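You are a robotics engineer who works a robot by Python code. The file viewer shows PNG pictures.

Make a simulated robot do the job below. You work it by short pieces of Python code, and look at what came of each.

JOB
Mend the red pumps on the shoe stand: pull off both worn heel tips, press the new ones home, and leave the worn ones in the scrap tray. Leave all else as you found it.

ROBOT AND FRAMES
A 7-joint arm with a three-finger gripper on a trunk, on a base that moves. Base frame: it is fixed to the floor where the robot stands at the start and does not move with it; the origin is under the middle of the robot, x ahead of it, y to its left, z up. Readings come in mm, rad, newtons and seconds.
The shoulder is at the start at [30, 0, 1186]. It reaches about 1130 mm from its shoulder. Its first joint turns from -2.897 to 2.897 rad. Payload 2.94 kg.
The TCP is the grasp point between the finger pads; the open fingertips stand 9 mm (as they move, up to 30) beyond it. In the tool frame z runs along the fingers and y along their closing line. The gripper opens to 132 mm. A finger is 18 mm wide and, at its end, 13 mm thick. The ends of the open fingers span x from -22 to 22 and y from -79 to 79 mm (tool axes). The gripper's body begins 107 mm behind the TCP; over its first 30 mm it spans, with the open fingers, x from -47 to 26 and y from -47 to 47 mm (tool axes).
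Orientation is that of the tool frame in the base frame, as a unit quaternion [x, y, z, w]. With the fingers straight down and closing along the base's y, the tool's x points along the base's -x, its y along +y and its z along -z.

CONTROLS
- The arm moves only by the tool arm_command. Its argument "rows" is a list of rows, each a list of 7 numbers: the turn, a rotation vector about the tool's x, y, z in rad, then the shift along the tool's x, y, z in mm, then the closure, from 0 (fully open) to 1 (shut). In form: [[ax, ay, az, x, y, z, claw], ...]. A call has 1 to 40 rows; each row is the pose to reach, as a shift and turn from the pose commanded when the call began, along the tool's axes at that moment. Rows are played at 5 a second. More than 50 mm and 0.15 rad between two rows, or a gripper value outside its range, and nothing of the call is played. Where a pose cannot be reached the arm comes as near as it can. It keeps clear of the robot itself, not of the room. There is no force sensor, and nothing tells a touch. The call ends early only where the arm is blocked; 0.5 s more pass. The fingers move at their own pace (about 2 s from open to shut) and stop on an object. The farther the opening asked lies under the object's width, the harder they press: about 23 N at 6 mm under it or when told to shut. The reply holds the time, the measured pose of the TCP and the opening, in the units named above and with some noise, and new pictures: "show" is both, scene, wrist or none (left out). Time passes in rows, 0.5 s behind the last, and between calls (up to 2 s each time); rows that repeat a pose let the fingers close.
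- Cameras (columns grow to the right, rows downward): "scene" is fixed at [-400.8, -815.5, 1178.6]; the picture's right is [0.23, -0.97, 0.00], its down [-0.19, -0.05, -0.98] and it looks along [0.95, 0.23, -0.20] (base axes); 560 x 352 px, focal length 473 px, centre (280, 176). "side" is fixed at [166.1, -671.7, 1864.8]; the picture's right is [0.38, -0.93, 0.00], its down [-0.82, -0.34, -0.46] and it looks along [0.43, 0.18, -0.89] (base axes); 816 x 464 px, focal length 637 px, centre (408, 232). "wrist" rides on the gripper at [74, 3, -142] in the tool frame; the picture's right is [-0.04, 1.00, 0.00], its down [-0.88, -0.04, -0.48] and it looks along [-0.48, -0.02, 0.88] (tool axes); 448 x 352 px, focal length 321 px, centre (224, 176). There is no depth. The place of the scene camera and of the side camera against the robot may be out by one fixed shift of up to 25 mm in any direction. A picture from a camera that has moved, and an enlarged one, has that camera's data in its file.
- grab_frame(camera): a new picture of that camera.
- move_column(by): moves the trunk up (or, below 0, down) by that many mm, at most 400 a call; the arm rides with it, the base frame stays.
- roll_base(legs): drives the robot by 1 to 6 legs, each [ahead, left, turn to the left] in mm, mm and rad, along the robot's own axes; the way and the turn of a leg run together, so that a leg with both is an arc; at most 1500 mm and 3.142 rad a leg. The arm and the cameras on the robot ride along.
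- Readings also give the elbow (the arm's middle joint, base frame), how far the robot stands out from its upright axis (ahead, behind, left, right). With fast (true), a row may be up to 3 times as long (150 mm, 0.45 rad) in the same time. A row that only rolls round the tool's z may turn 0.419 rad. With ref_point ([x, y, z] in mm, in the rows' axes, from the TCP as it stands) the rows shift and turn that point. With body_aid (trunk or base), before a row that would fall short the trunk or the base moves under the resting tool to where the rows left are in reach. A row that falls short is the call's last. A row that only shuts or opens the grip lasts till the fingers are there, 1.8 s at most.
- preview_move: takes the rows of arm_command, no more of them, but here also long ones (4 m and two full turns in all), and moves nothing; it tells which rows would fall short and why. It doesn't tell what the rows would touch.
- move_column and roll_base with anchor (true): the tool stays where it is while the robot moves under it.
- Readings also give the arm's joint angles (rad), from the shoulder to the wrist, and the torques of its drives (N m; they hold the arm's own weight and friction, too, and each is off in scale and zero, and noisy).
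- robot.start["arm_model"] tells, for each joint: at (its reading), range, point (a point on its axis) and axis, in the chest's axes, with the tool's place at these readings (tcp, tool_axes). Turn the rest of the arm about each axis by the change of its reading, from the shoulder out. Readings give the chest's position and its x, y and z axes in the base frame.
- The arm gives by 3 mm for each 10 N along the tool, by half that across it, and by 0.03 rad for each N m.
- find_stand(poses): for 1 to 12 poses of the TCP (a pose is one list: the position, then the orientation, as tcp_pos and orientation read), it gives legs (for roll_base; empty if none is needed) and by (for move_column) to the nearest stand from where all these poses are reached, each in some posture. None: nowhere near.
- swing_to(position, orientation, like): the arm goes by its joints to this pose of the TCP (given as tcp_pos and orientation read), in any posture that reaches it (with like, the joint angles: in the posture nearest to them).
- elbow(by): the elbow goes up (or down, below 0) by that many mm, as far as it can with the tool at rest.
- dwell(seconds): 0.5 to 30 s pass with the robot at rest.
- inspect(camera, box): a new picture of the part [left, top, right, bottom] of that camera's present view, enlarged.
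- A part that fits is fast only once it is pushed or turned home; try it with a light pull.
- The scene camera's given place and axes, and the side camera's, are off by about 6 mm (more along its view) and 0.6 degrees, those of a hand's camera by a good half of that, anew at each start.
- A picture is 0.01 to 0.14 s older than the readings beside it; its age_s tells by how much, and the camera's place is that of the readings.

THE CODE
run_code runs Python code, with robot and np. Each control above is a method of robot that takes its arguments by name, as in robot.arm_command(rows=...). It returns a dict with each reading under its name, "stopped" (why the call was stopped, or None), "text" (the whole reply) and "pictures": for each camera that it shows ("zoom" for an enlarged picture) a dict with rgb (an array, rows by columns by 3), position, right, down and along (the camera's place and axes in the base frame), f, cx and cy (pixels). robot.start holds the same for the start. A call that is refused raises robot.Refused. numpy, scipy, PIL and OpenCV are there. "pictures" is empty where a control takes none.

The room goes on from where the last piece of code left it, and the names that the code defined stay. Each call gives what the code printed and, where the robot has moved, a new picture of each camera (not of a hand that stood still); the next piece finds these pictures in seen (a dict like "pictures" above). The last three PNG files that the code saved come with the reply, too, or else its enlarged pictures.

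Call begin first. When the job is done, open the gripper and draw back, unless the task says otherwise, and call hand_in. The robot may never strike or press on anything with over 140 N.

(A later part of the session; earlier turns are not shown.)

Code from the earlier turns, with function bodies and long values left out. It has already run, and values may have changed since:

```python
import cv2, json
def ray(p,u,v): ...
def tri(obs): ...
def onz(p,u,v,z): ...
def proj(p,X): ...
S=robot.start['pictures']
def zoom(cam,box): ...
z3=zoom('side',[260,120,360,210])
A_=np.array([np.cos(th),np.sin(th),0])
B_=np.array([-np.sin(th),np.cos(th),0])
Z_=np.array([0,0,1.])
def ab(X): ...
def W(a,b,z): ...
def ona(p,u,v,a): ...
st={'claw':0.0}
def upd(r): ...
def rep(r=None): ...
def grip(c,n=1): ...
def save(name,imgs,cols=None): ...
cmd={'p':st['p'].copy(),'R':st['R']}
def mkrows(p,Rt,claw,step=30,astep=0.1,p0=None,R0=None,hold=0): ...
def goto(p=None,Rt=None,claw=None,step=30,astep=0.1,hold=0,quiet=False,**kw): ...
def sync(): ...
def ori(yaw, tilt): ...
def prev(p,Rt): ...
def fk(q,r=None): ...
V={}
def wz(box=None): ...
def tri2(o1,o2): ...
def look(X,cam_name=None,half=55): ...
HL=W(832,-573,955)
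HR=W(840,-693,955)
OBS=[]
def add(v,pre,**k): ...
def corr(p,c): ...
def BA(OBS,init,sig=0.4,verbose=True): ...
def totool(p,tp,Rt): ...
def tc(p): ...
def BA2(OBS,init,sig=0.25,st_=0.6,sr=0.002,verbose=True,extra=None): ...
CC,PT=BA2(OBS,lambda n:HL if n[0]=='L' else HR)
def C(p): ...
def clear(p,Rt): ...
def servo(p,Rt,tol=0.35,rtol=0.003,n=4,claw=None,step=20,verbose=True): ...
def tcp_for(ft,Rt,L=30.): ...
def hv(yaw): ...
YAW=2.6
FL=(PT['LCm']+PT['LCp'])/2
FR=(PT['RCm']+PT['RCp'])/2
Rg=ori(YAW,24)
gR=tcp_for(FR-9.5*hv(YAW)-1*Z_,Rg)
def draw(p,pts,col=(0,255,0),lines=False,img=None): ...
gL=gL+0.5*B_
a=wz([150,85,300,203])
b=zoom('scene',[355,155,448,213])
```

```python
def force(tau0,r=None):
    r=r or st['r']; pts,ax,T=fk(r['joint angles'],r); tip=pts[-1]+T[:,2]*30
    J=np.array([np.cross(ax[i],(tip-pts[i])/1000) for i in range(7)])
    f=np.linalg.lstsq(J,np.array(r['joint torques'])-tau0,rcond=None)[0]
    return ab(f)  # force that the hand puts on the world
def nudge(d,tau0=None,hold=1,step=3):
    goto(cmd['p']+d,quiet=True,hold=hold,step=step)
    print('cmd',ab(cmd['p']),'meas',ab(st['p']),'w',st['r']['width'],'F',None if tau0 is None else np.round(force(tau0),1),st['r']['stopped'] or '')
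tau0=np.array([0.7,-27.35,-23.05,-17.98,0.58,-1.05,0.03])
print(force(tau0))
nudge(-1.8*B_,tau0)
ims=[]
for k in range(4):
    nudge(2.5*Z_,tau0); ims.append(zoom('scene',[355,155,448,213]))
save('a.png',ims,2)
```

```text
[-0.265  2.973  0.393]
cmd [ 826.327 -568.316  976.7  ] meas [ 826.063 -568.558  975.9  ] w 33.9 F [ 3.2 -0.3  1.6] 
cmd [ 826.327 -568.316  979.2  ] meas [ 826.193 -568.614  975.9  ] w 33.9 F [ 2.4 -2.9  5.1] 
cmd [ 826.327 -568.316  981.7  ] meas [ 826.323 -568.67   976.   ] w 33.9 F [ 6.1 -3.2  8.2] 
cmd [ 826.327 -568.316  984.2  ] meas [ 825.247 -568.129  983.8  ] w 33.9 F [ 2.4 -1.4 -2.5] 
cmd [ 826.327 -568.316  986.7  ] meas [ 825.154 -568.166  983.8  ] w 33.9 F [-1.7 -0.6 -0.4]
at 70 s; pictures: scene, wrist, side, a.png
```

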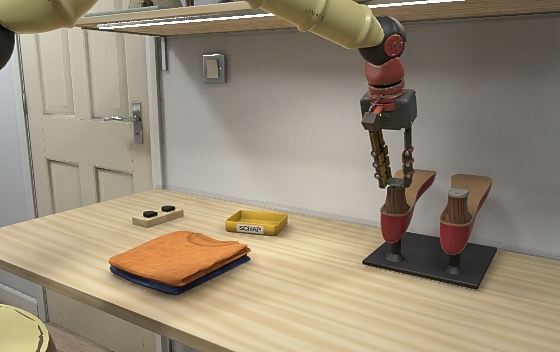

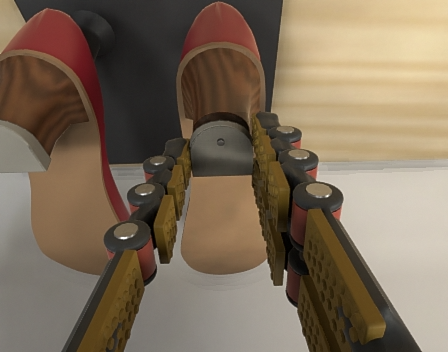

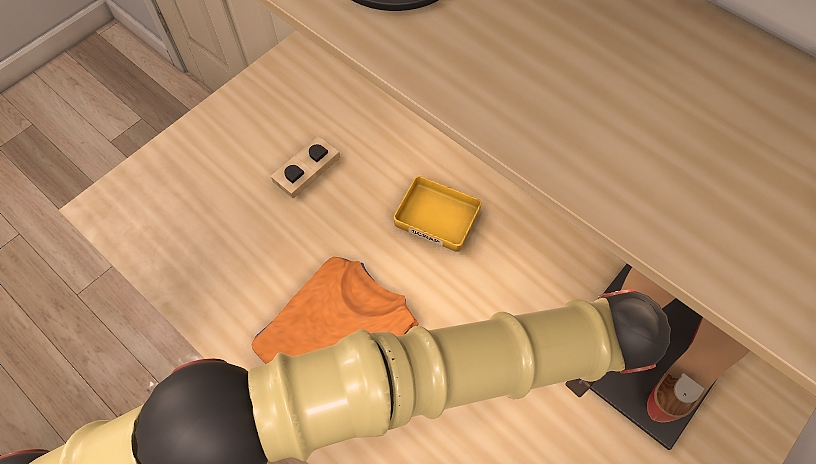

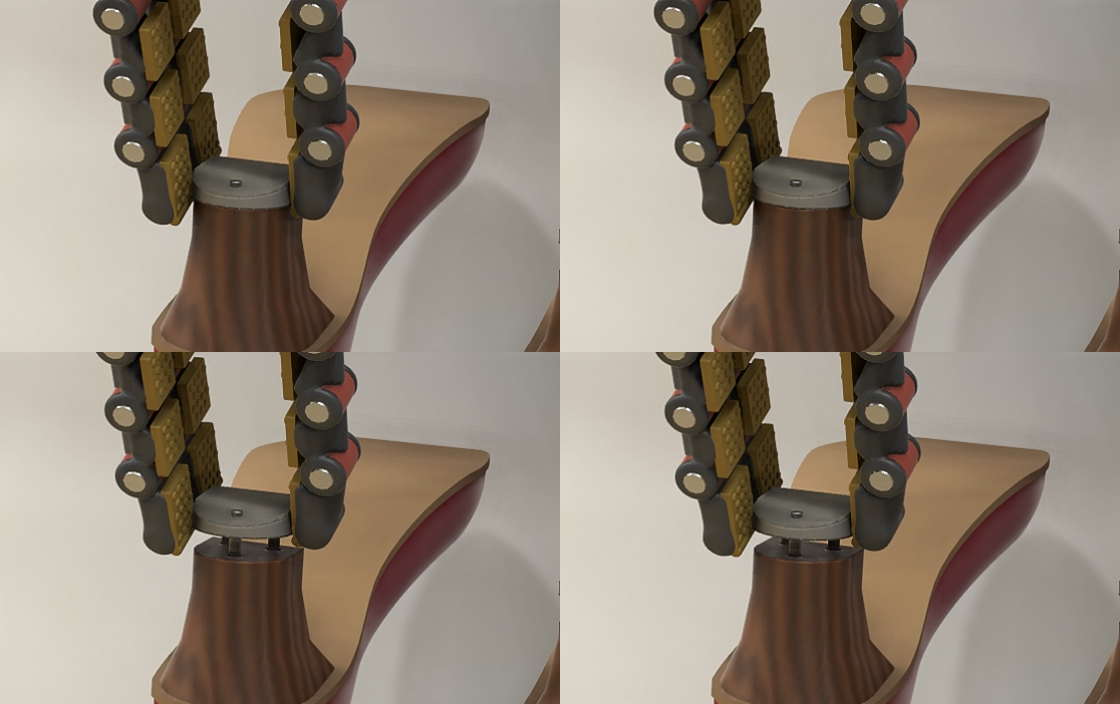

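```python
ims=[]
for k in range(3):
    nudge(4*Z_,tau0); ims.append(zoom('scene',[355,155,448,213])); print(clear(st['p'],st['R']))
ims.append(wz([150,60,300,178]))
save('a.png',ims,2)
```

```text
cmd [ 826.327 -568.316  990.7  ] meas [ 825.079 -568.519  990.   ] w 33.9 F [ 1.9 -0.6 -0.5] 
22.1
cmd [ 826.327 -568.316  994.7  ] meas [ 823.242 -567.959  995.7  ] w 33.9 F [ 1.  -0.7 -0.4] 
16.8
cmd [ 826.327 -568.316  998.7  ] meas [ 824.578 -568.611  997.5  ] w 33.9 F [ 2.1 -0.9 -0.7] 
15.1
at 73 s; pictures: scene, wrist, side, a.png
```

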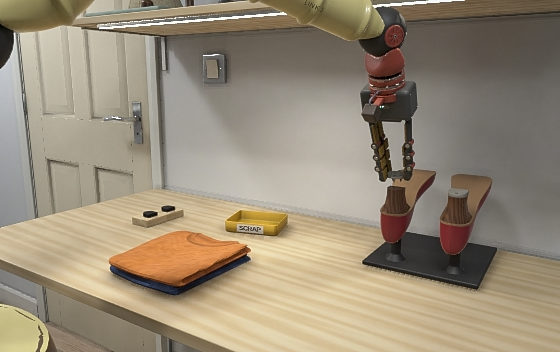

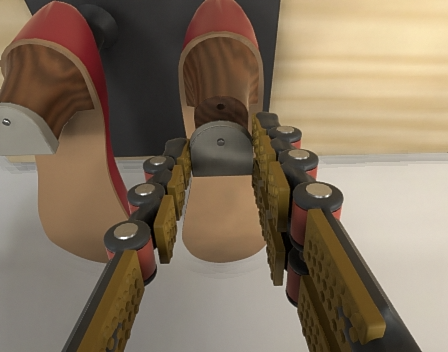

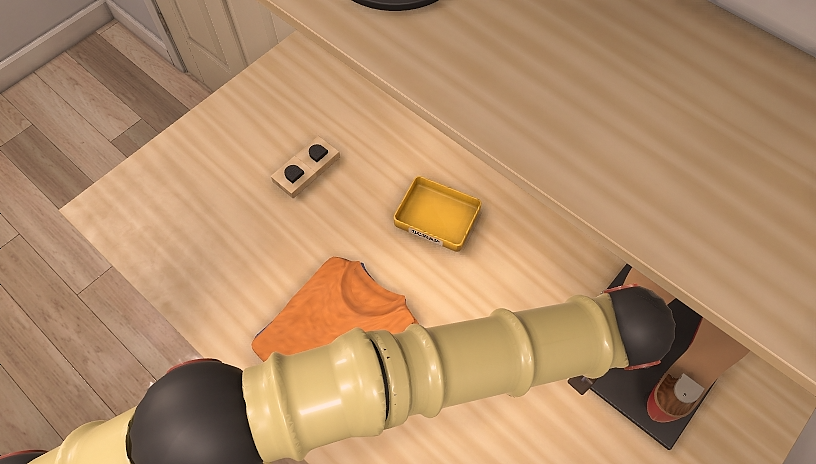

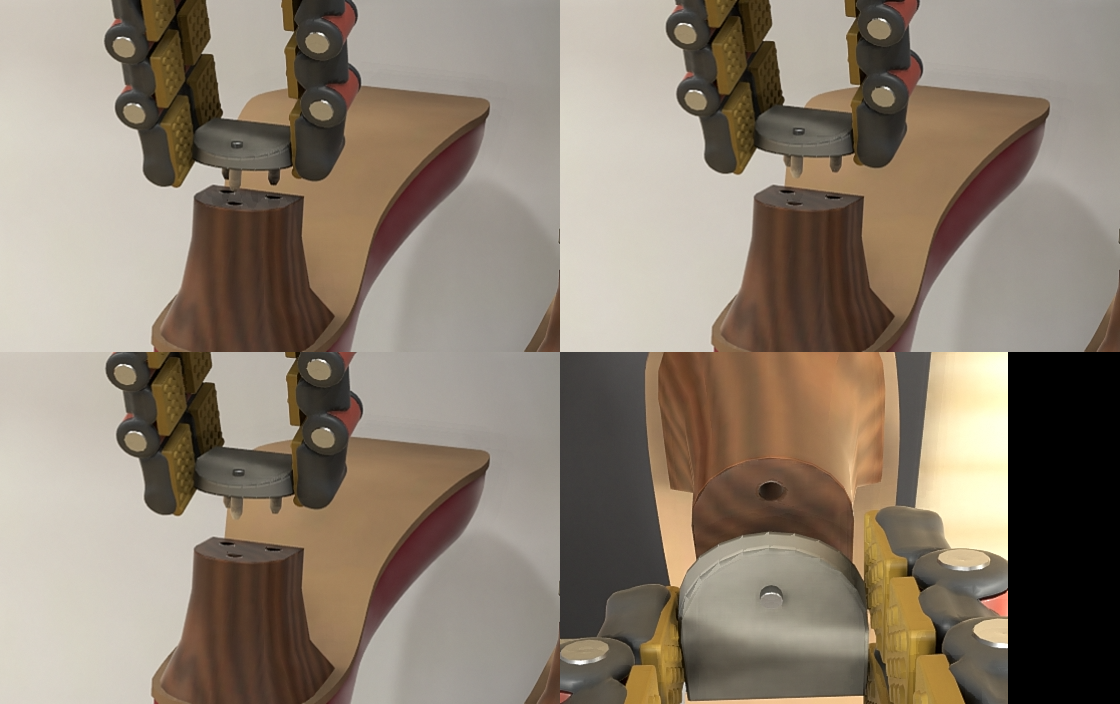

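```python
goto(cmd['p']-70*hv(YAW)+5*Z_,quiet=True,step=15)
V['h1'],V['h1L']=look(FL-15*A_,half=30)
goto(W(760,-330,980),quiet=True,step=30)
V['t0']=wz()
goto(W(840,-200,900),ori(-15,24),step=25)
V['t1']=wz()
save('a.png',[V['h1L'],V['t0'],V['t1']],3)
```

```text
t 80.1 ab [ 840.196 -200.553  898.8  ] z [ 0.391 -0.1   -0.915] y [0.254 0.967 0.003] w 33.9 stopped None
   q [-0.093, 0.271, 0.625, 1.246, -0.239, 0.614, 0.522] tau [0.97, -24.53, -22.53, -17.09, -0.09, -1.22, 0.0] elbow [ 361.848 -208.805 1332.1  ]
   err [ 0.196 -0.553 -1.2  ] rot [0.004 0.003 0.005]
at 80 s; pictures: scene, wrist, side, a.png
```

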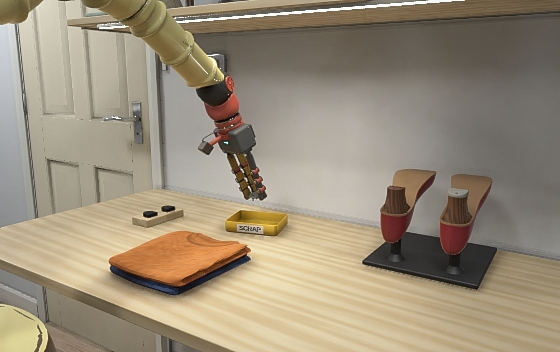

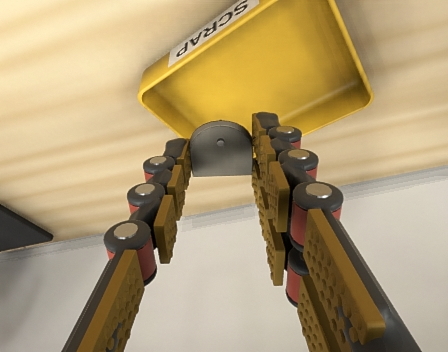

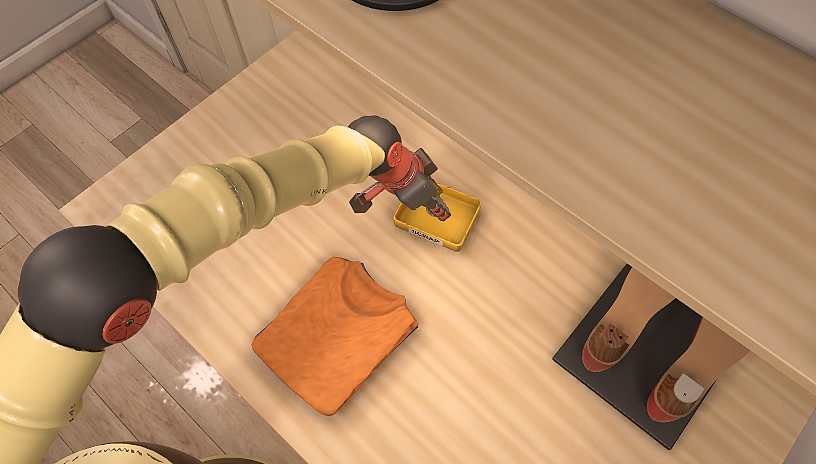

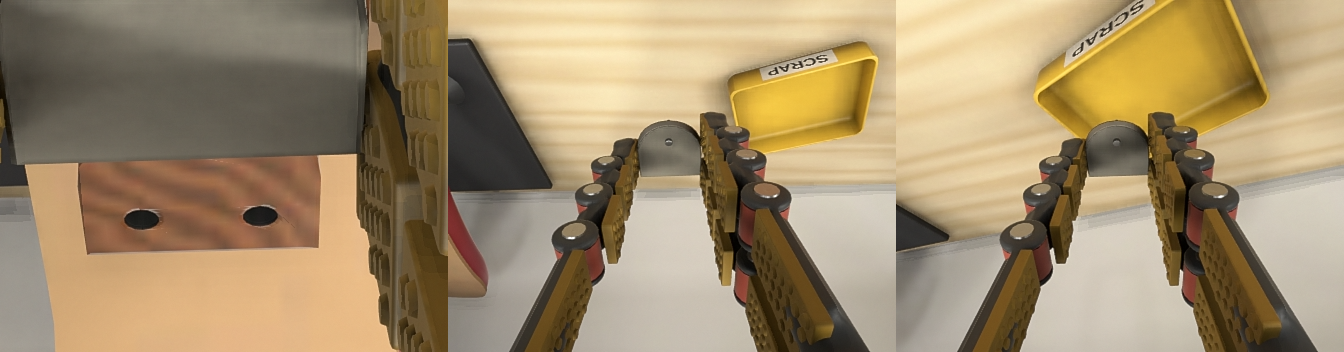

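```python
t0,t1=C(V['t0']),C(V['t1'])
for a_,b_ in [((729-448,82),(139,97)),((863-448,133),(373,99))]:
    X,e=tri([(t0,*a_),(t1,*b_)]); print(ab(X),e)
X,e=tri([(t0,761-448,68),(t1,169,53)]); print('label low',ab(X),e)
for z in (805,810,815): print(z,[ab(onz(t0,*uv,z)) for uv in [(279,79),(431,53),(417,135)]],[ab(onz(S['side'],*uv,z)) for uv in [(457,250),(393,220),(419,176),(482,201)]])
print('base plate corner',[ab(tri(o)[0]) for o in ([(C(V['w5']),307,2),(C(V['w4']),320,3),(C(V['w6']),130,68)],)])
```

```text
[ 847.763 -262.816  795.672] [5.68, 5.68]
[ 897.402 -101.555  811.704] [0.89, 0.89]
label low [ 831.652 -230.966  786.932] [1.34, 1.34]
805 [array([ 830.347, -267.943,  805.   ]), array([ 801.712, -131.447,  805.   ]), array([908.74 , -91.125, 805.   ])] [array([ 837.566, -269.543,  805.   ]), array([ 800.497, -139.98 ,  805.   ]), array([ 906.242, -107.599,  805.   ]), array([ 949.095, -234.102,  805.   ])]
810 [array([ 826.735, -269.092,  810.   ]), array([ 798.637, -135.157,  810.   ]), array([903.657, -95.591, 810.   ])] [array([ 835.514, -270.926,  810.   ]), array([ 798.621, -141.975,  810.   ]), array([ 903.867, -109.746,  810.   ]), array([ 946.517, -235.652,  810.   ])]
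815 [array([ 823.123, -270.242,  815.   ]), array([ 795.562, -138.867,  815.   ]), array([ 898.574, -100.058,  815.   ])] [array([ 833.462, -272.309,  815.   ]), array([ 796.744, -143.969,  815.   ]), array([ 901.491, -111.893,  815.   ]), array([ 943.939, -237.202,  815.   ])]
base plate corner [array([ 745.479, -549.372,  909.497])]
at 80 s; pictures: none, as the robot has not moved
```

```python
TC=W(868,-185,0); Rt_=ori(17,24)
def to_tray(off,z=799):
    ft=TC+off*hv(107)+5*hv(17)+z*Z_
    p=tcp_for(ft,Rt_)
    goto(p+60*Z_,Rt_,step=20,quiet=True)
    t=np.array(st['r']['joint torques'])
    goto(p+12*Z_,Rt_,step=12,quiet=True)
    goto(p,Rt_,step=4); print('F',force(t))
to_tray(19)
a=wz([120,60,330,225]); b=zoom('scene',[210,180,303,238])
save('a.png',[a,b],2)
```

```text
t 84.5 ab [ 853.473 -169.547  825.2  ] z [ 0.386  0.117 -0.915] y [-0.291  0.957 -0.001] w 33.9 stopped None
   q [-0.047, 0.375, 0.653, 1.218, 0.215, 0.494, -0.421] tau [0.62, -26.5, -22.31, -15.94, 0.33, -1.24, 0.0] elbow [ 397.935 -215.647 1302.5  ]
   err [-2.085 -0.611 -1.206] rot [-0.002  0.003 -0.002]
F [-2.885  0.029  2.192]
at 85 s; pictures: scene, wrist, side, a.png
```

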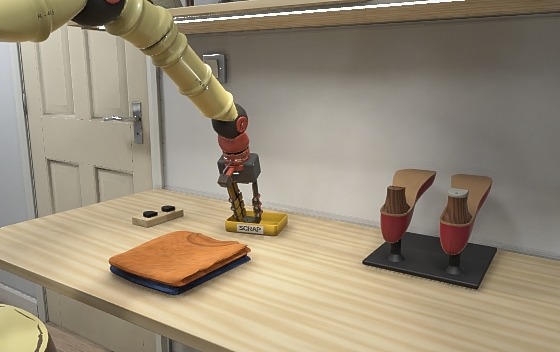

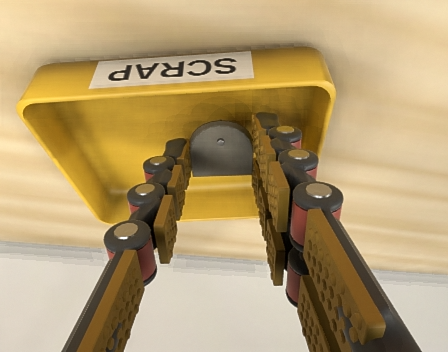

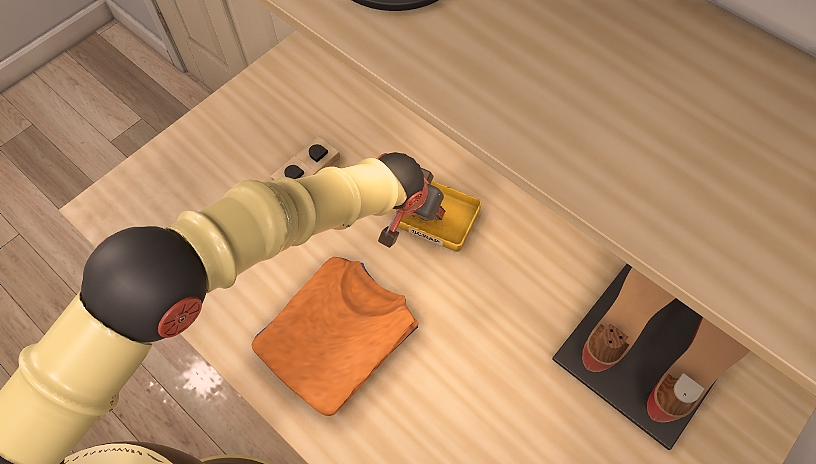

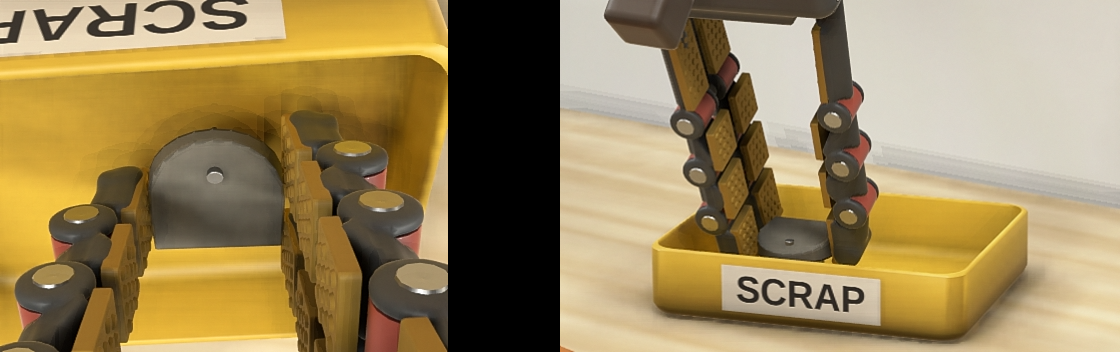

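```python
goto(cmd['p']-2*Z_,quiet=True)
r=grip(0.66,3); print(r['width'])
goto(cmd['p']+70*Z_,quiet=True,step=15)
a=wz()
goto(W(740,-400,1010),Rg,claw=0.6,quiet=True)
goto(gL-45*hv(YAW)+30*Z_,Rg,quiet=True,hold=3)
V['h2'],V['h2L']=look(FL-15*A_,half=30)
goto(gR-50*hv(YAW)+35*Z_,Rg,quiet=True)
servo(gR-12*hv(YAW)+18*Z_,Rg,rtol=0.009)
c=wz([160,95,300,205]); b=zoom('scene',[410,150,503,208])
save('a.png',[a,V['h2L'],draw(C(c),[PT[k] for k in ('RN','RCm','RCp')]),b],2)
```

```text
45.2
t 98.0 ab [ 818.665 -688.17   994.5  ] z [ 0.411  0.014 -0.912] y [-0.043  0.999 -0.004] w 53.2 stopped None
   q [0.649, 0.642, 0.326, 0.805, 0.309, 1.047, -0.808] tau [0.52, -29.92, -23.89, -18.9, 0.62, -0.86, 0.05] elbow [ 373.178 -438.494 1283.2  ]
   servo 4 err [-0.915 -0.866  0.694] [-0.004 -0.005 -0.002] clear 20.8
at 98 s; pictures: scene, wrist, side, a.png
```

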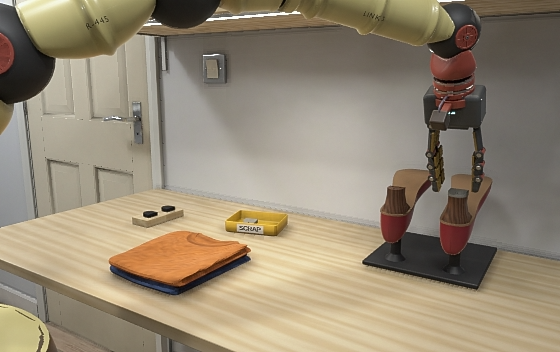

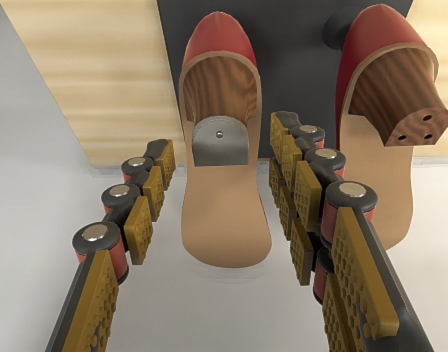

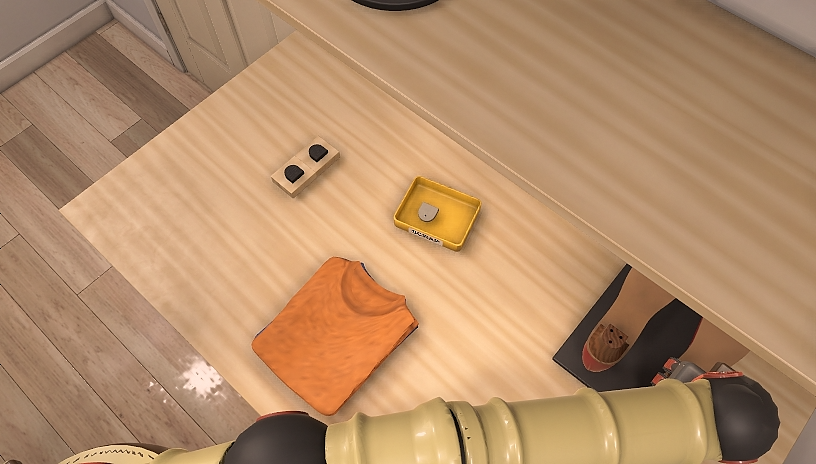

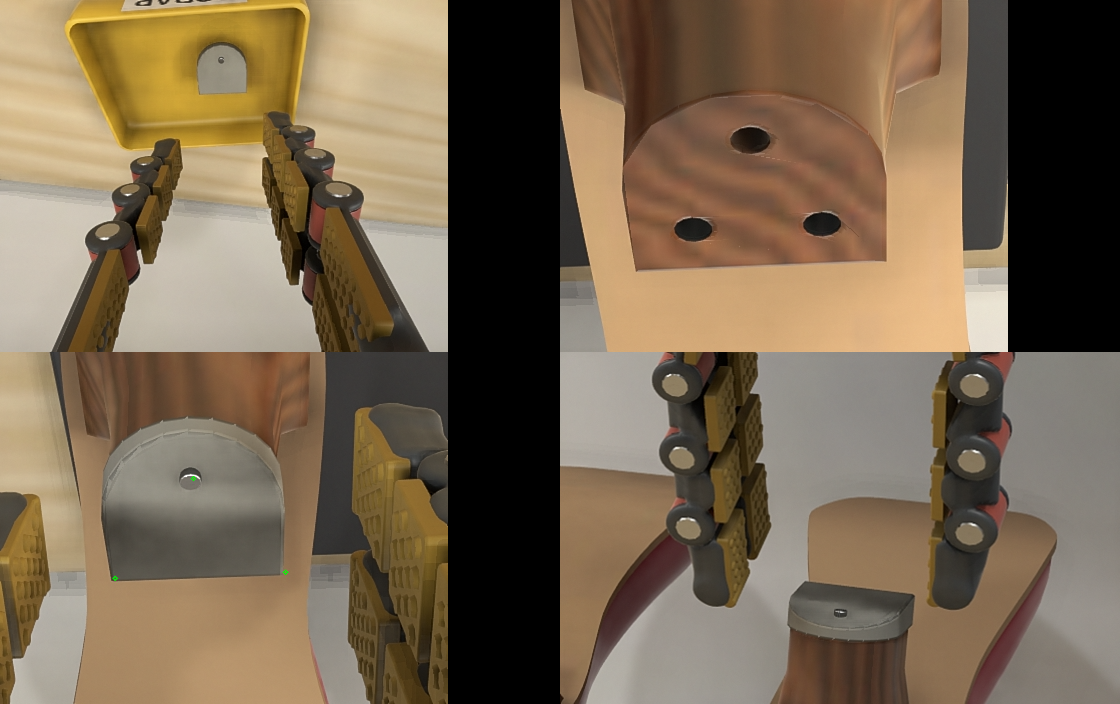

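```python
gR2=gR-0.9*B_
servo(gR2,Rg,rtol=0.012,tol=0.8,step=8,n=2)
tau0=np.array(st['r']['joint torques'])
a=wz([150,85,300,203]); b=zoom('scene',[410,160,503,218])
r=grip(0.82,4); rep(); print(force(tau0))
c=wz([150,85,300,203]); d=zoom('scene',[410,160,503,218])
V['gR']=c; V['gRs']=d
save('a.png',[draw(C(a),[PT[k] for k in ('RN','RCm','RCp')]),b,c,d],2)
```

```text
t 99.7 ab [ 830.515 -687.114  975.4  ] z [ 0.406  0.019 -0.914] y [-0.042  0.999  0.002] w 53.2 stopped None
   q [0.641, 0.693, 0.314, 0.771, 0.304, 1.049, -0.794] tau [0.43, -30.37, -24.17, -18.74, 0.55, -0.79, 0.06] elbow [ 385.537 -443.047 1271.1  ]
   servo 2 err [-1.053  0.546 -0.406] [ 0.002  0.    -0.003] clear 34.1
t 101.5 ab [ 830.829 -687.634  975.   ] z [ 0.407  0.014 -0.913] y [-0.039  0.999 -0.002] w 34.0 stopped None
   q [0.639, 0.688, 0.318, 0.777, 0.302, 1.042, -0.794] tau [-1.21, -32.21, -24.16, -18.1, 1.08, -0.33, 0.01] elbow [ 382.94  -441.389 1271.4  ]
[-2.326  3.655  1.9  ]
at 102 s; pictures: scene, wrist, side, a.png
```

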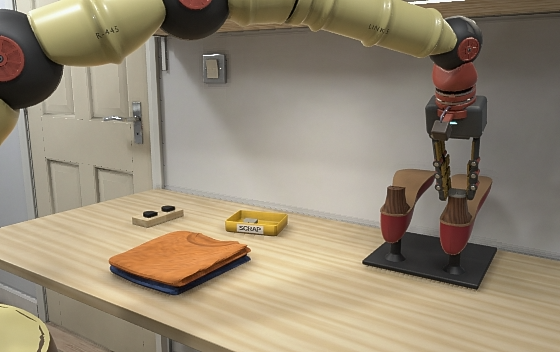

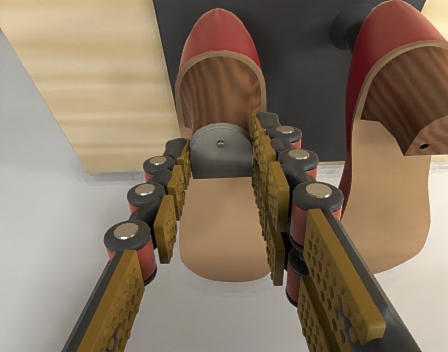

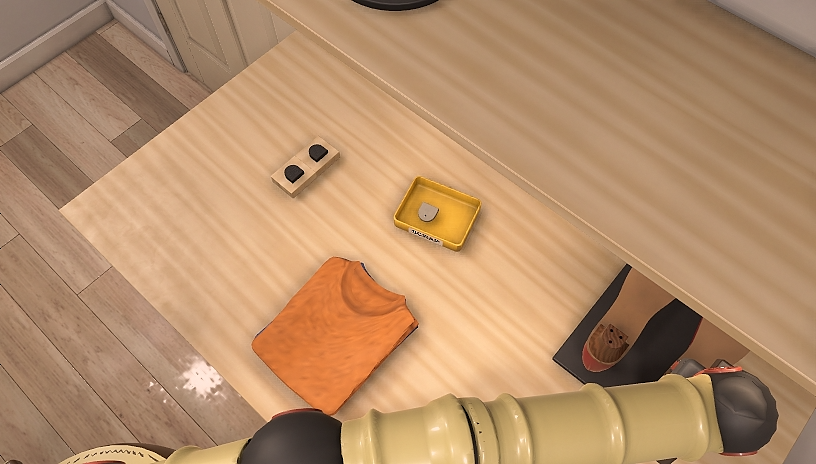

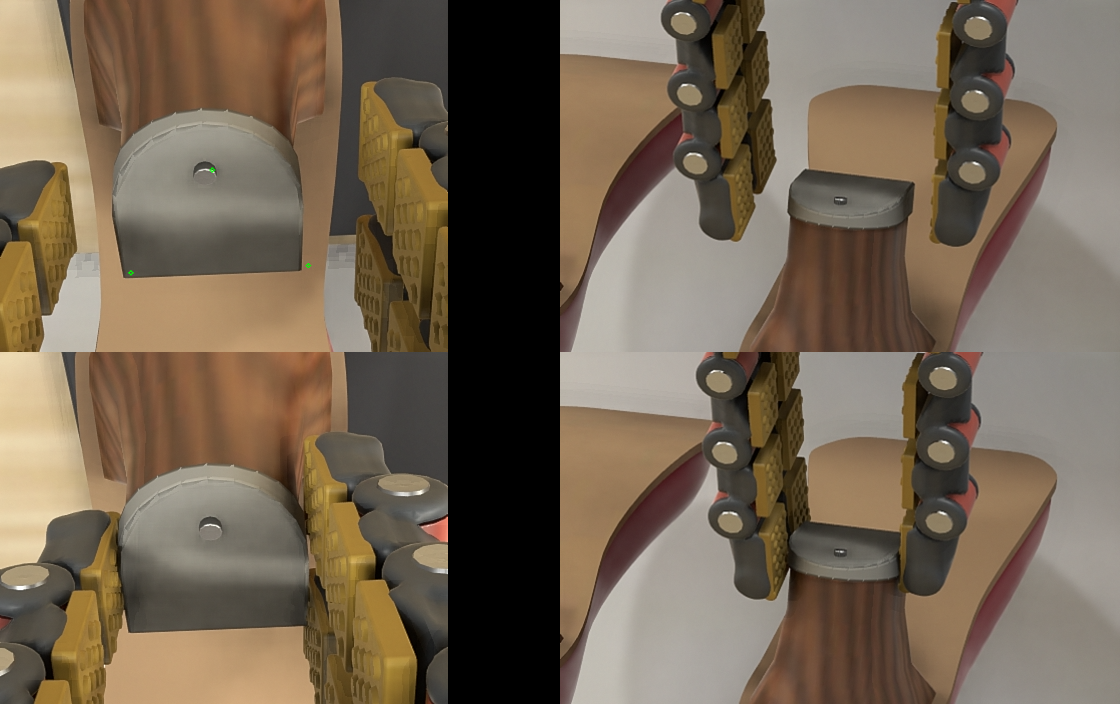

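```python
nudge(-1.0*B_,tau0)
ims=[];LIFT=[]
for k in range(6):
    nudge((3 if k<5 else 4)*Z_,tau0); ims.append(zoom('scene',[410,160,503,218])); LIFT.append((st['p'].copy(),st['R'],ims[-1],wz([170,80,275,180]))); print(clear(st['p'],st['R']))
save('a.png',ims[2:],2)
```

```text
cmd [ 830.515 -688.114  975.4  ] meas [ 830.829 -687.634  975.   ] w 34.0 F [-0.5  2.2  0.2] 
cmd [ 830.515 -688.114  978.4  ] meas [ 830.922 -687.597  975.   ] w 34.0 F [0.6 2.1 4.4] 
33.9
cmd [ 830.515 -688.114  981.4  ] meas [ 831.052 -687.653  975.1  ] w 34.0 F [1.8 1.2 8.1] 
33.0
cmd [ 830.515 -688.114  984.4  ] meas [ 831.07  -687.969  977.2  ] w 34.0 F [ 2.   1.5 10.6] 
31.1
cmd [ 830.515 -688.114  987.4  ] meas [ 829.456 -687.428  989.   ] w 34.0 F [ 0.  -0.1  0. ] 
22.0
cmd [ 830.515 -688.114  990.4  ] meas [ 832.315 -687.581  990.9  ] w 34.0 F [-0.9  0.5  0.7] 
19.5
cmd [ 830.515 -688.114  994.4  ] meas [ 830.533 -687.43   993.9  ] w 34.0 F [-0.1  0.2 -0.3] 
17.0
at 107 s; pictures: scene, wrist, side, a.png
```

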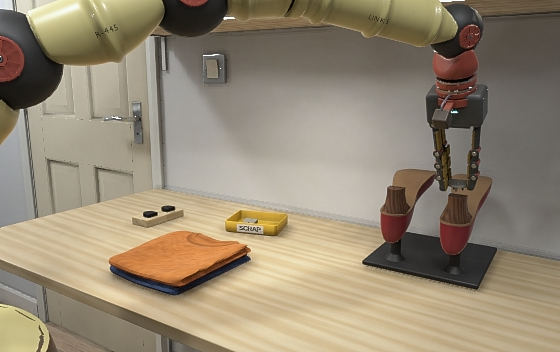

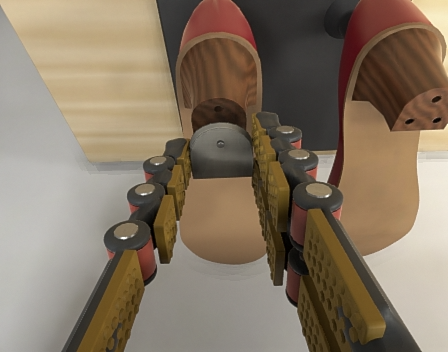

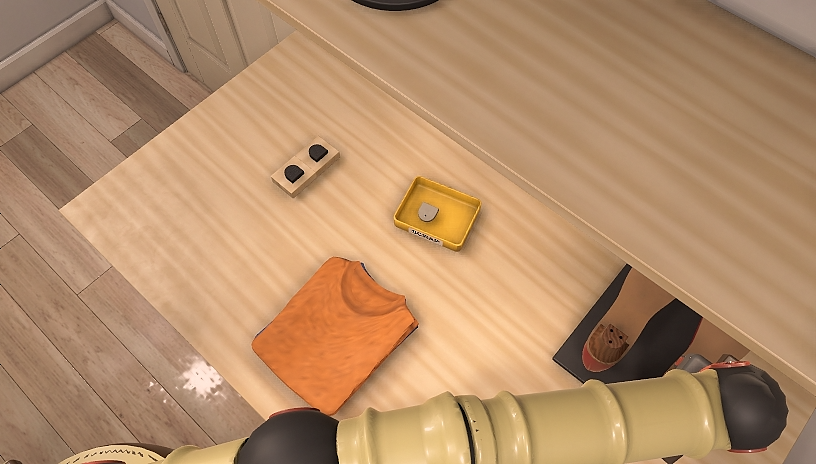

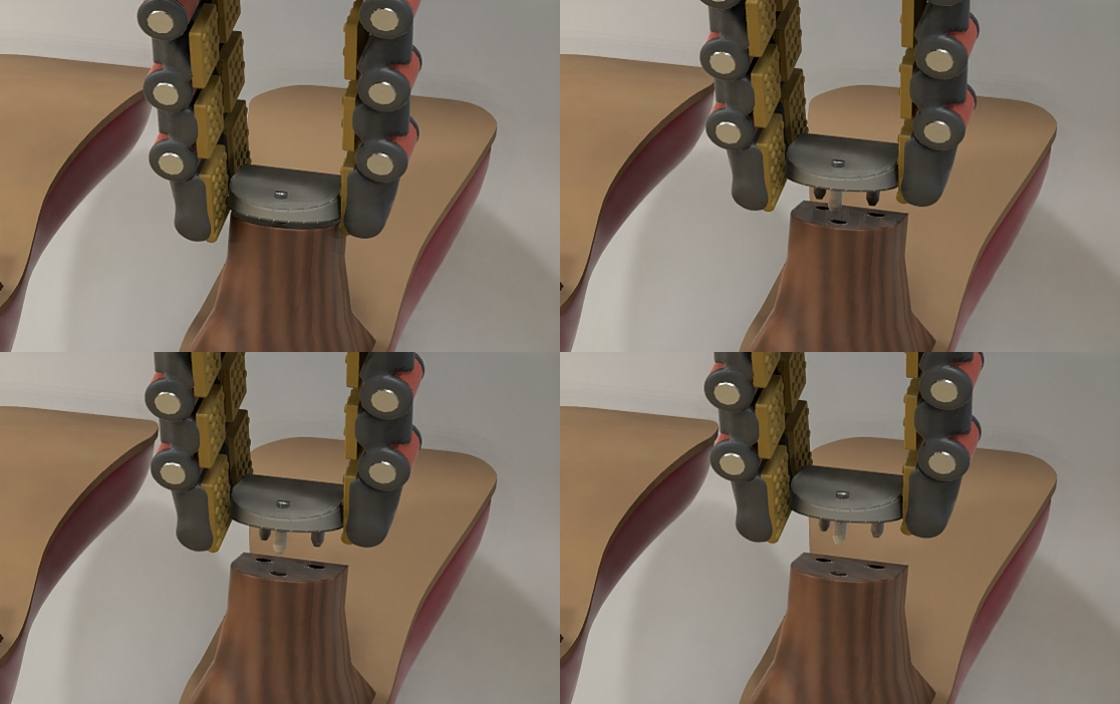

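```python
goto(cmd['p']-70*hv(YAW)+6*Z_,quiet=True,step=15)
goto(W(760,-330,990),quiet=True,step=30)
to_tray(-24,z=798)
a=wz()
r=grip(0.66,3); print(r['width'])
goto(cmd['p']+70*Z_,quiet=True,step=15)
b=wz()
save('a.png',[a,b],2)
```

```text
t 118.5 ab [ 868.462 -209.646  825.2  ] z [ 0.392  0.118 -0.912] y [-0.291  0.957 -0.   ] w 34.0 stopped None
   q [0.016, 0.417, 0.609, 1.203, 0.258, 0.518, -0.511] tau [0.71, -25.92, -22.72, -16.34, 0.4, -1.07, 0.0] elbow [ 405.922 -235.716 1296.1  ]
   err [ 0.332  0.411 -0.206] rot [ 0.    -0.003 -0.002]
F [-0.347  0.109  0.081]
45.3
at 121 s; pictures: scene, wrist, side, a.png
```

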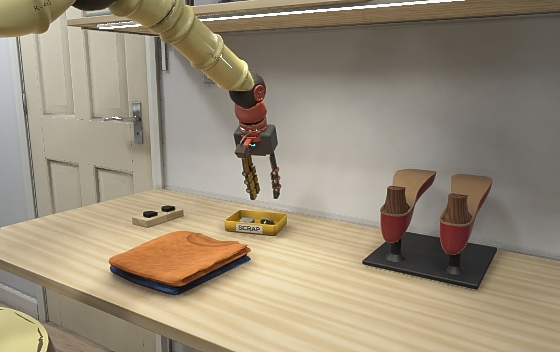

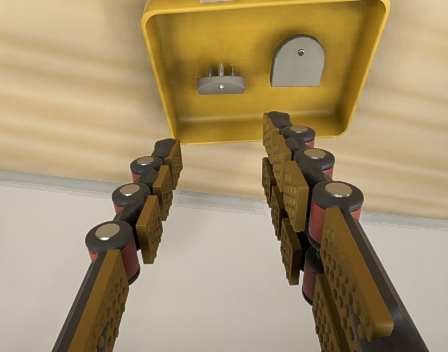

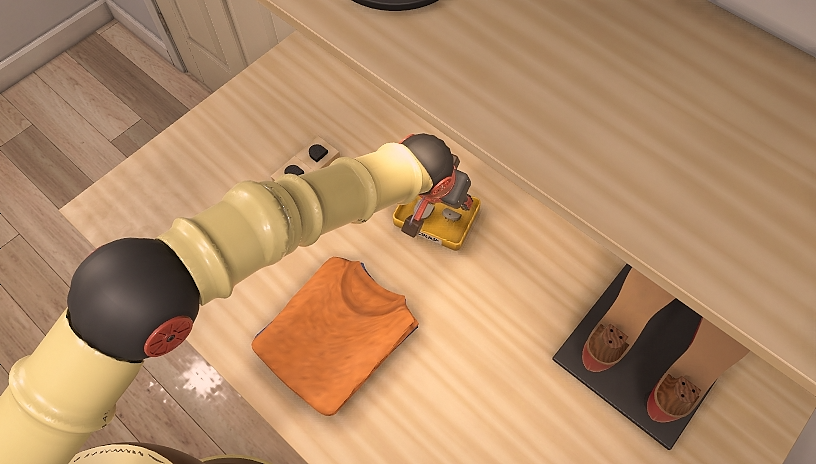

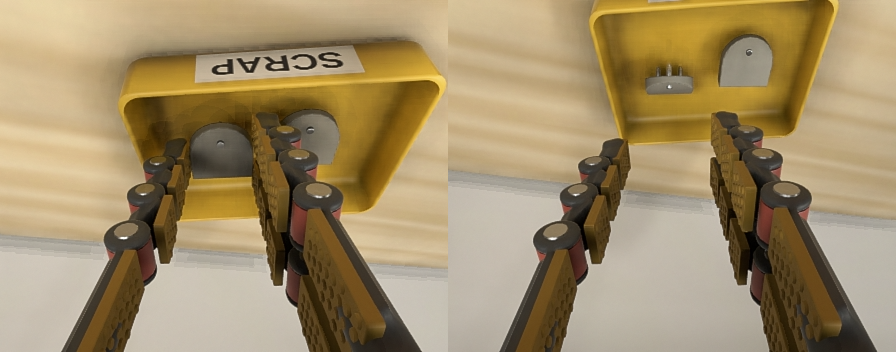

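```python
print([ab(onz(z3,*p,816)) for p in [(443,206),(501,155),(317,316),(378,263)]])
P=(W(730,-20,930),ori(-20,24)); print(prev(*P))
goto(*P,claw=0.3); V['n0']=wz()
P=(W(760,110,890),ori(-87.5,23)); print(prev(*P),clear(*P))
goto(*P,hold=2); V['n1']=wz()
save('a.png',[V['n0'],V['n1']],2)
```

```text
[array([788.233,  58.653, 816.   ]), array([819.69 ,  60.042, 816.   ]), array([721.961,  55.982, 816.   ]), array([753.664,  57.178, 816.   ])]
every row is in reach
t 123.3 ab [731.68  -20.087 929.1  ] z [ 0.382 -0.143 -0.913] y [ 0.343  0.939 -0.004] w 92.4 stopped None
   q [-0.443, 0.11, 0.635, 1.4, -0.447, 0.74, 1.086] tau [0.9, -20.35, -21.31, -16.93, -0.35, -0.64, 0.03] elbow [ 289.252 -139.969 1368.7  ]
   err [ 1.68  -0.087 -0.9  ] rot [-0.004  0.    -0.001]
every row is in reach 109.8
t 126.2 ab [759.281 109.609 888.6  ] z [ 0.021 -0.396 -0.918] y [0.999 0.043 0.004] w 92.4 stopped None
   q [-0.602, 0.768, 0.367, 0.742, -0.346, 1.482, 2.197] tau [0.84, -30.81, -22.86, -16.62, -0.57, 0.19, 0.05] elbow [ 413.082  -19.765 1225.   ]
   err [-0.719 -0.391 -1.4  ] rot [-0.006 -0.004 -0.001]
at 126 s; pictures: scene, wrist, side, a.png
```

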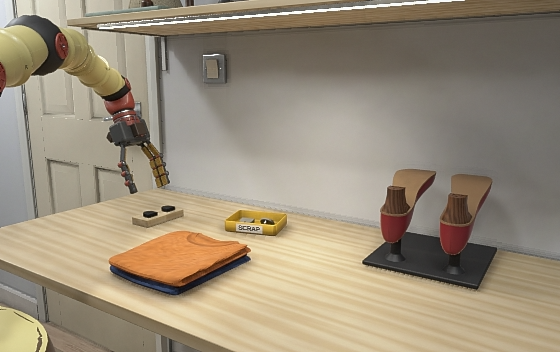

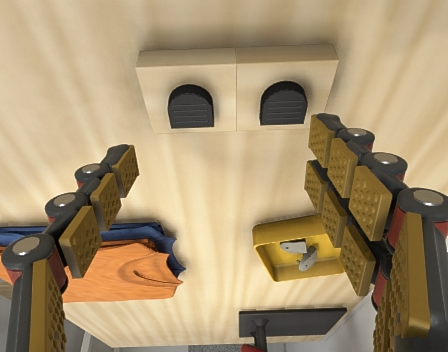

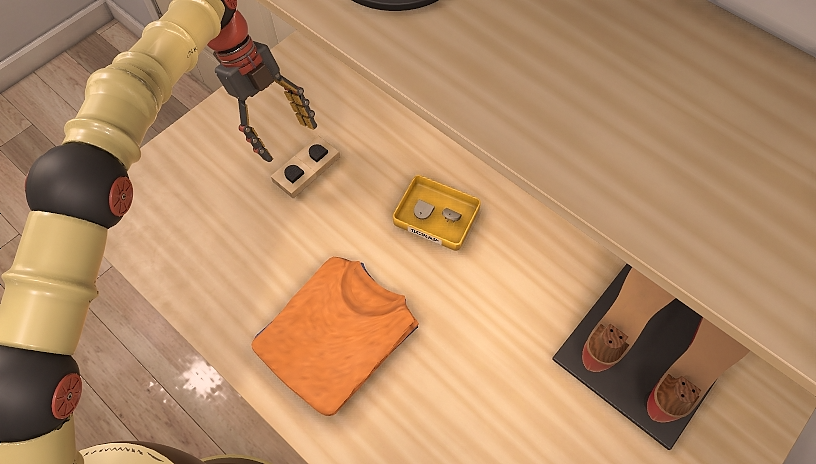

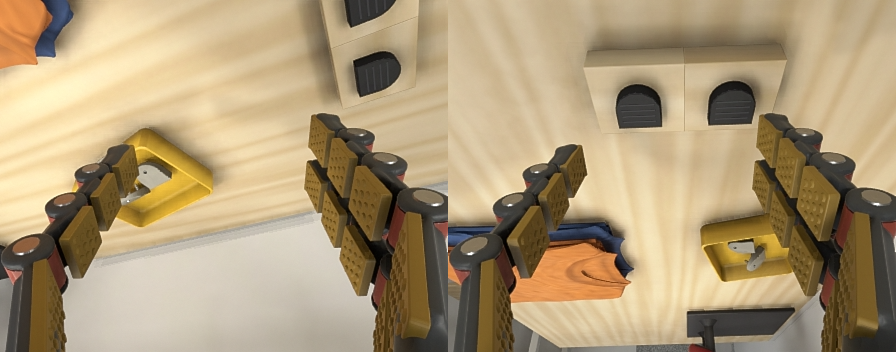

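```python
def gam(p,g=0.55):
    im=p['rgb'] if isinstance(p,dict) else p
    return (255*(im/255.)**g).astype(np.uint8)
def look(X,half=30):
    w=wz(); u,v=proj(C(w),X); h=half
    box=[int(max(0,u-h*1.27)),int(max(0,v-h)),int(min(448,u+h*1.27)),int(min(352,v+h))]
    z=wz(box); z['tcp']=st['p'].copy(); z['R']=st['R']; z['q']=st['r']['joint angles']; return z
NA=W(738,72,812);NB=W(804,75,812)
V['n1A']=look(NA,34);V['n1B']=look(NB,34)
goto(W(750,100,880),ori(-45,35),claw=0.0,hold=3)
V['n2A']=look(NA,36);V['n2B']=look(NB,34)
goto(W(730,60,880),ori(5,25),hold=3)
V['n3A']=look(NA,36);V['n3B']=look(NB,34)
save('a.png',[gam(V[k]) for k in ('n1A','n1B','n2A','n2B','n3A','n3B')],2)
```

```text
t 128.5 ab [750.759 100.191 877.9  ] z [ 0.405 -0.407 -0.819] y [ 0.709  0.706 -0.001] w 131.9 stopped None
   q [-0.686, 0.471, 0.578, 1.073, -0.71, 1.068, 1.84] tau [0.79, -27.49, -22.45, -16.22, -0.91, 0.0, 0.11] elbow [ 347.286  -32.387 1286.8  ]
   err [ 0.759  0.191 -2.1  ] rot [-0.001  0.    -0.002]
t 131.0 ab [731.415  61.173 878.5  ] z [ 0.427  0.036 -0.904] y [-0.092  0.996 -0.003] w 131.9 stopped None
   q [-0.503, 0.209, 0.586, 1.459, -0.365, 0.501, 0.696] tau [0.89, -22.61, -21.01, -15.84, -0.16, -1.02, 0.1] elbow [ 307.989 -118.629 1355.7  ]
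   err [ 1.415  1.173 -1.5  ] rot [-0.003 -0.006  0.005]
at 131 s; pictures: scene, wrist, side, a.png
```

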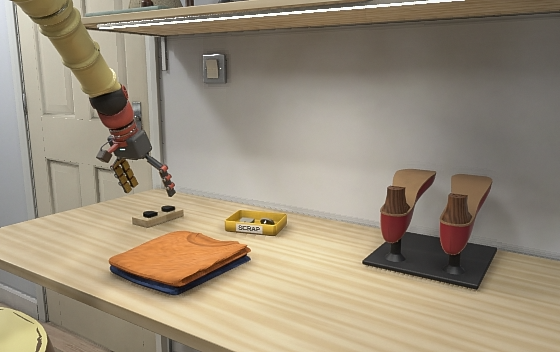

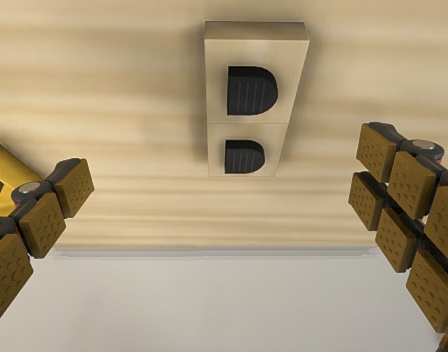

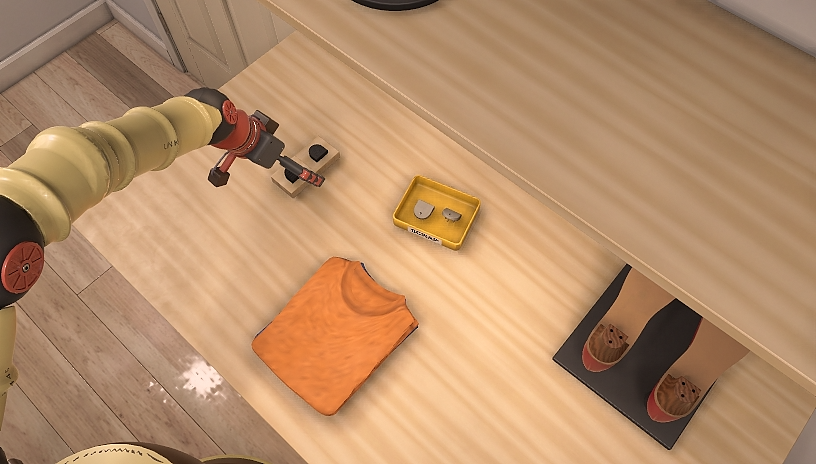

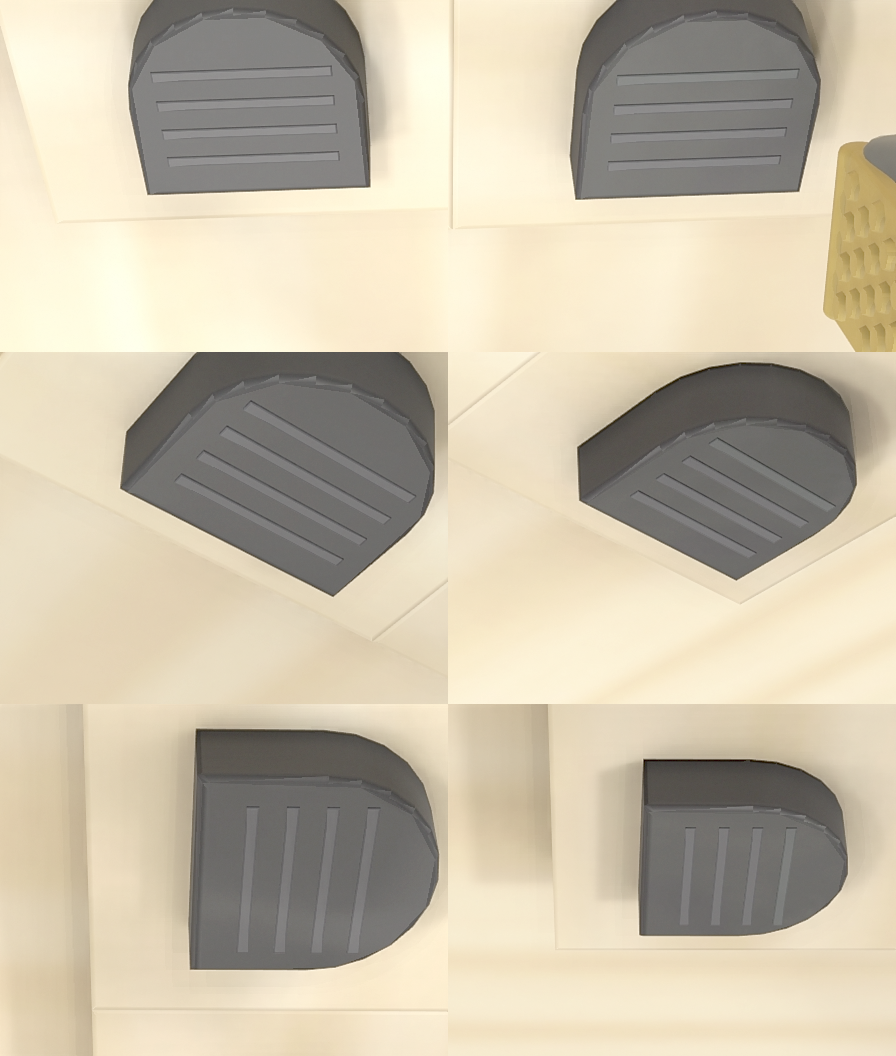

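```python
add('n1A','A',Cm=(148,194),Cp=(370,187),r1m=(168,162),r1p=(339,155),r4m=(152,77),r4p=(331,70))
add('n1B','B',Cm=(128,199),Cp=(351,191),r1m=(160,166),r1p=(332,160),r4m=(169,80),r4p=(350,74))
add('n2A','A',Cm=(121,137),Cp=(333,244),Bm=(126,80),r1m=(178,126),r1p=(341,210),r4m=(248,53),r4p=(413,147))
add('n2B','B',Cm=(132,148),Cp=(288,228),Bm=(130,96),r1m=(186,142),r1p=(305,203),r4m=(266,89),r4p=(386,156))
add('n3A','A',Bm=(196,25),Cm=(197,72),Cp=(191,265),r1m=(253,103),r1p=(243,248),r4m=(374,104),r4p=(353,249))
add('n3B','B',Bm=(196,56),Cm=(196,102),Cp=(192,231),r1m=(242,123),r1p=(236,221),r4m=(343,124),r4p=(330,221))
CC2,PT2=BA2(OBS,lambda n:{'L':HL,'R':HR,'A':NA,'B':NB}[n[0]])
```

```text
cam [ 1.767 -3.916  7.807 -0.004  0.004  0.001  8.546 30.193 30.125] sd [0.544 0.431 0.639 0.002 0.003 0.002 0.448 0.75  0.69 ] rms 0.12515897363406467 cost 39.75011246448275
ABm [725.621  67.012 799.989] [0.547 0.691 0.975]
ACm [725.799  66.94  808.979] [0.519 0.671 0.898]
ACp [757.045  68.117 809.192] [0.533 0.707 0.904]
Ar1m [729.382  73.944 809.983] [0.516 0.655 0.887]
Ar1p [752.973  74.9   810.034] [0.528 0.681 0.894]
Ar4m [728.961  88.804 810.002] [0.515 0.62  0.878]
Ar4p [752.409  89.743 810.195] [0.529 0.643 0.886]
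BBm [790.798  69.265 800.321] [0.676 0.806 1.018]
BCm [790.875  69.11  809.154] [0.594 0.771 0.928]
BCp [822.142  70.275 809.388] [0.691 0.848 0.961]
Br1m [794.458  76.004 810.09 ] [0.604 0.758 0.924]
Br1p [817.999  77.003 810.316] [0.678 0.815 0.949]
Br4m [794.008  90.92  810.202] [0.609 0.716 0.92 ]
Br4p [817.489  91.951 810.45 ] [0.685 0.771 0.946]
LBm [ 848.156 -583.356  950.007] [1.215 0.59  0.867]
LCm [ 847.873 -582.921  959.371] [0.631 0.504 0.567]
LCp [ 846.48  -549.361  959.495] [0.631 0.533 0.568]
LN [ 822.681 -567.719  957.078] [0.595 0.486 0.55 ]
RBp [ 852.936 -669.831  949.486] [0.743 0.701 0.71 ]
RCm [ 853.844 -702.645  958.645] [0.782 0.574 0.681]
RCp [ 852.479 -669.164  958.693] [0.72  0.523 0.636]
RN [ 828.494 -687.113  956.402] [0.701 0.51  0.644]
[[ 0.297  0.227  0.648 -0.001  0.001  0.001]
 [ 0.269 -0.644  0.628  0.002  0.     0.001]
 [-0.387  0.287 -0.134 -0.001 -0.001  0.   ]
 [-0.006 -0.909 -0.312  0.002 -0.001 -0.   ]
 [-0.335 -0.036 -0.111 -0.    -0.     0.   ]
 [-0.251  0.472 -1.346 -0.001 -0.    -0.001]
 [-0.369 -0.15  -0.254  0.    -0.001 -0.001]
 [-0.166 -0.36  -0.113  0.    -0.001  0.001]
 [-0.403  0.587  0.37  -0.001 -0.001 -0.   ]]
at 131 s; pictures: none, as the robot has not moved
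```

```python
CC=CC2; PT.update(PT2)
YN=-87.85; TILT=23; Rn=ori(YN,TILT)
def frame(k,yaw,zb):
    o=(PT[k+'Cm']+PT[k+'Cp'])/2; o=o.copy(); o[2]=zb
    h=hv(yaw); return o,np.c_[-h,np.cross(Z_,-h),Z_]   # tip frame: x from flat edge to the round end, z up
oA,MA=frame('A',YN,800.0); oB,MB=frame('B',YN,800.25)
MOD={n:(MA.T@(PT['A'+n]-oA)+MB.T@(PT['B'+n]-oB))/2 for n in ('Cm','Cp','r1m','r1p','r4m','r4p','Bm')}
print(MOD)
def grasp_pose(o,M,s0=3.5,h0=9.0): return tcp_for(o+M@np.array([s0,0,h0]),Rn)
gA=grasp_pose(oA,MA); print(ab(gA))
goto(gA+50*Z_,Rn,claw=0.68,quiet=True)
servo(gA+14*Z_,Rn,rtol=0.006,tol=0.6,step=12,n=3)
a=wz([170,85,275,168]); b=zoom('scene',[115,180,208,238])
V['pA']=a
save('a.png',[draw(C(a),[PT['A'+n] for n in MOD],img=gam(a)),b],2)
```

```text
{'Cm': array([ 0.001, 15.639,  8.941]), 'Cp': array([ -0.001, -15.639,   9.165]), 'r1m': array([ 6.811, 11.798,  9.912]), 'r1p': array([  6.903, -11.788,  10.05 ]), 'r4m': array([21.705, 11.675,  9.977]), 'r4p': array([ 21.809, -11.81 ,  10.198]), 'Bm': array([ 0.119, 15.763,  0.03 ])}
[740.851  82.74  836.615]
t 137.3 ab [738.694  82.367 850.3  ] z [ 0.014 -0.387 -0.922] y [ 0.999  0.043 -0.003] w 41.8 stopped None
   q [-0.583, 0.686, 0.428, 0.904, -0.347, 1.347, 2.227] tau [1.21, -29.68, -23.0, -16.44, -0.61, 0.48, 0.04] elbow [ 404.351  -32.173 1243.   ]
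   servo 3 err [-2.157 -0.373 -0.315] [0.004 0.004 0.006] clear 150.2
at 137 s; pictures: scene, wrist, side, a.png
```

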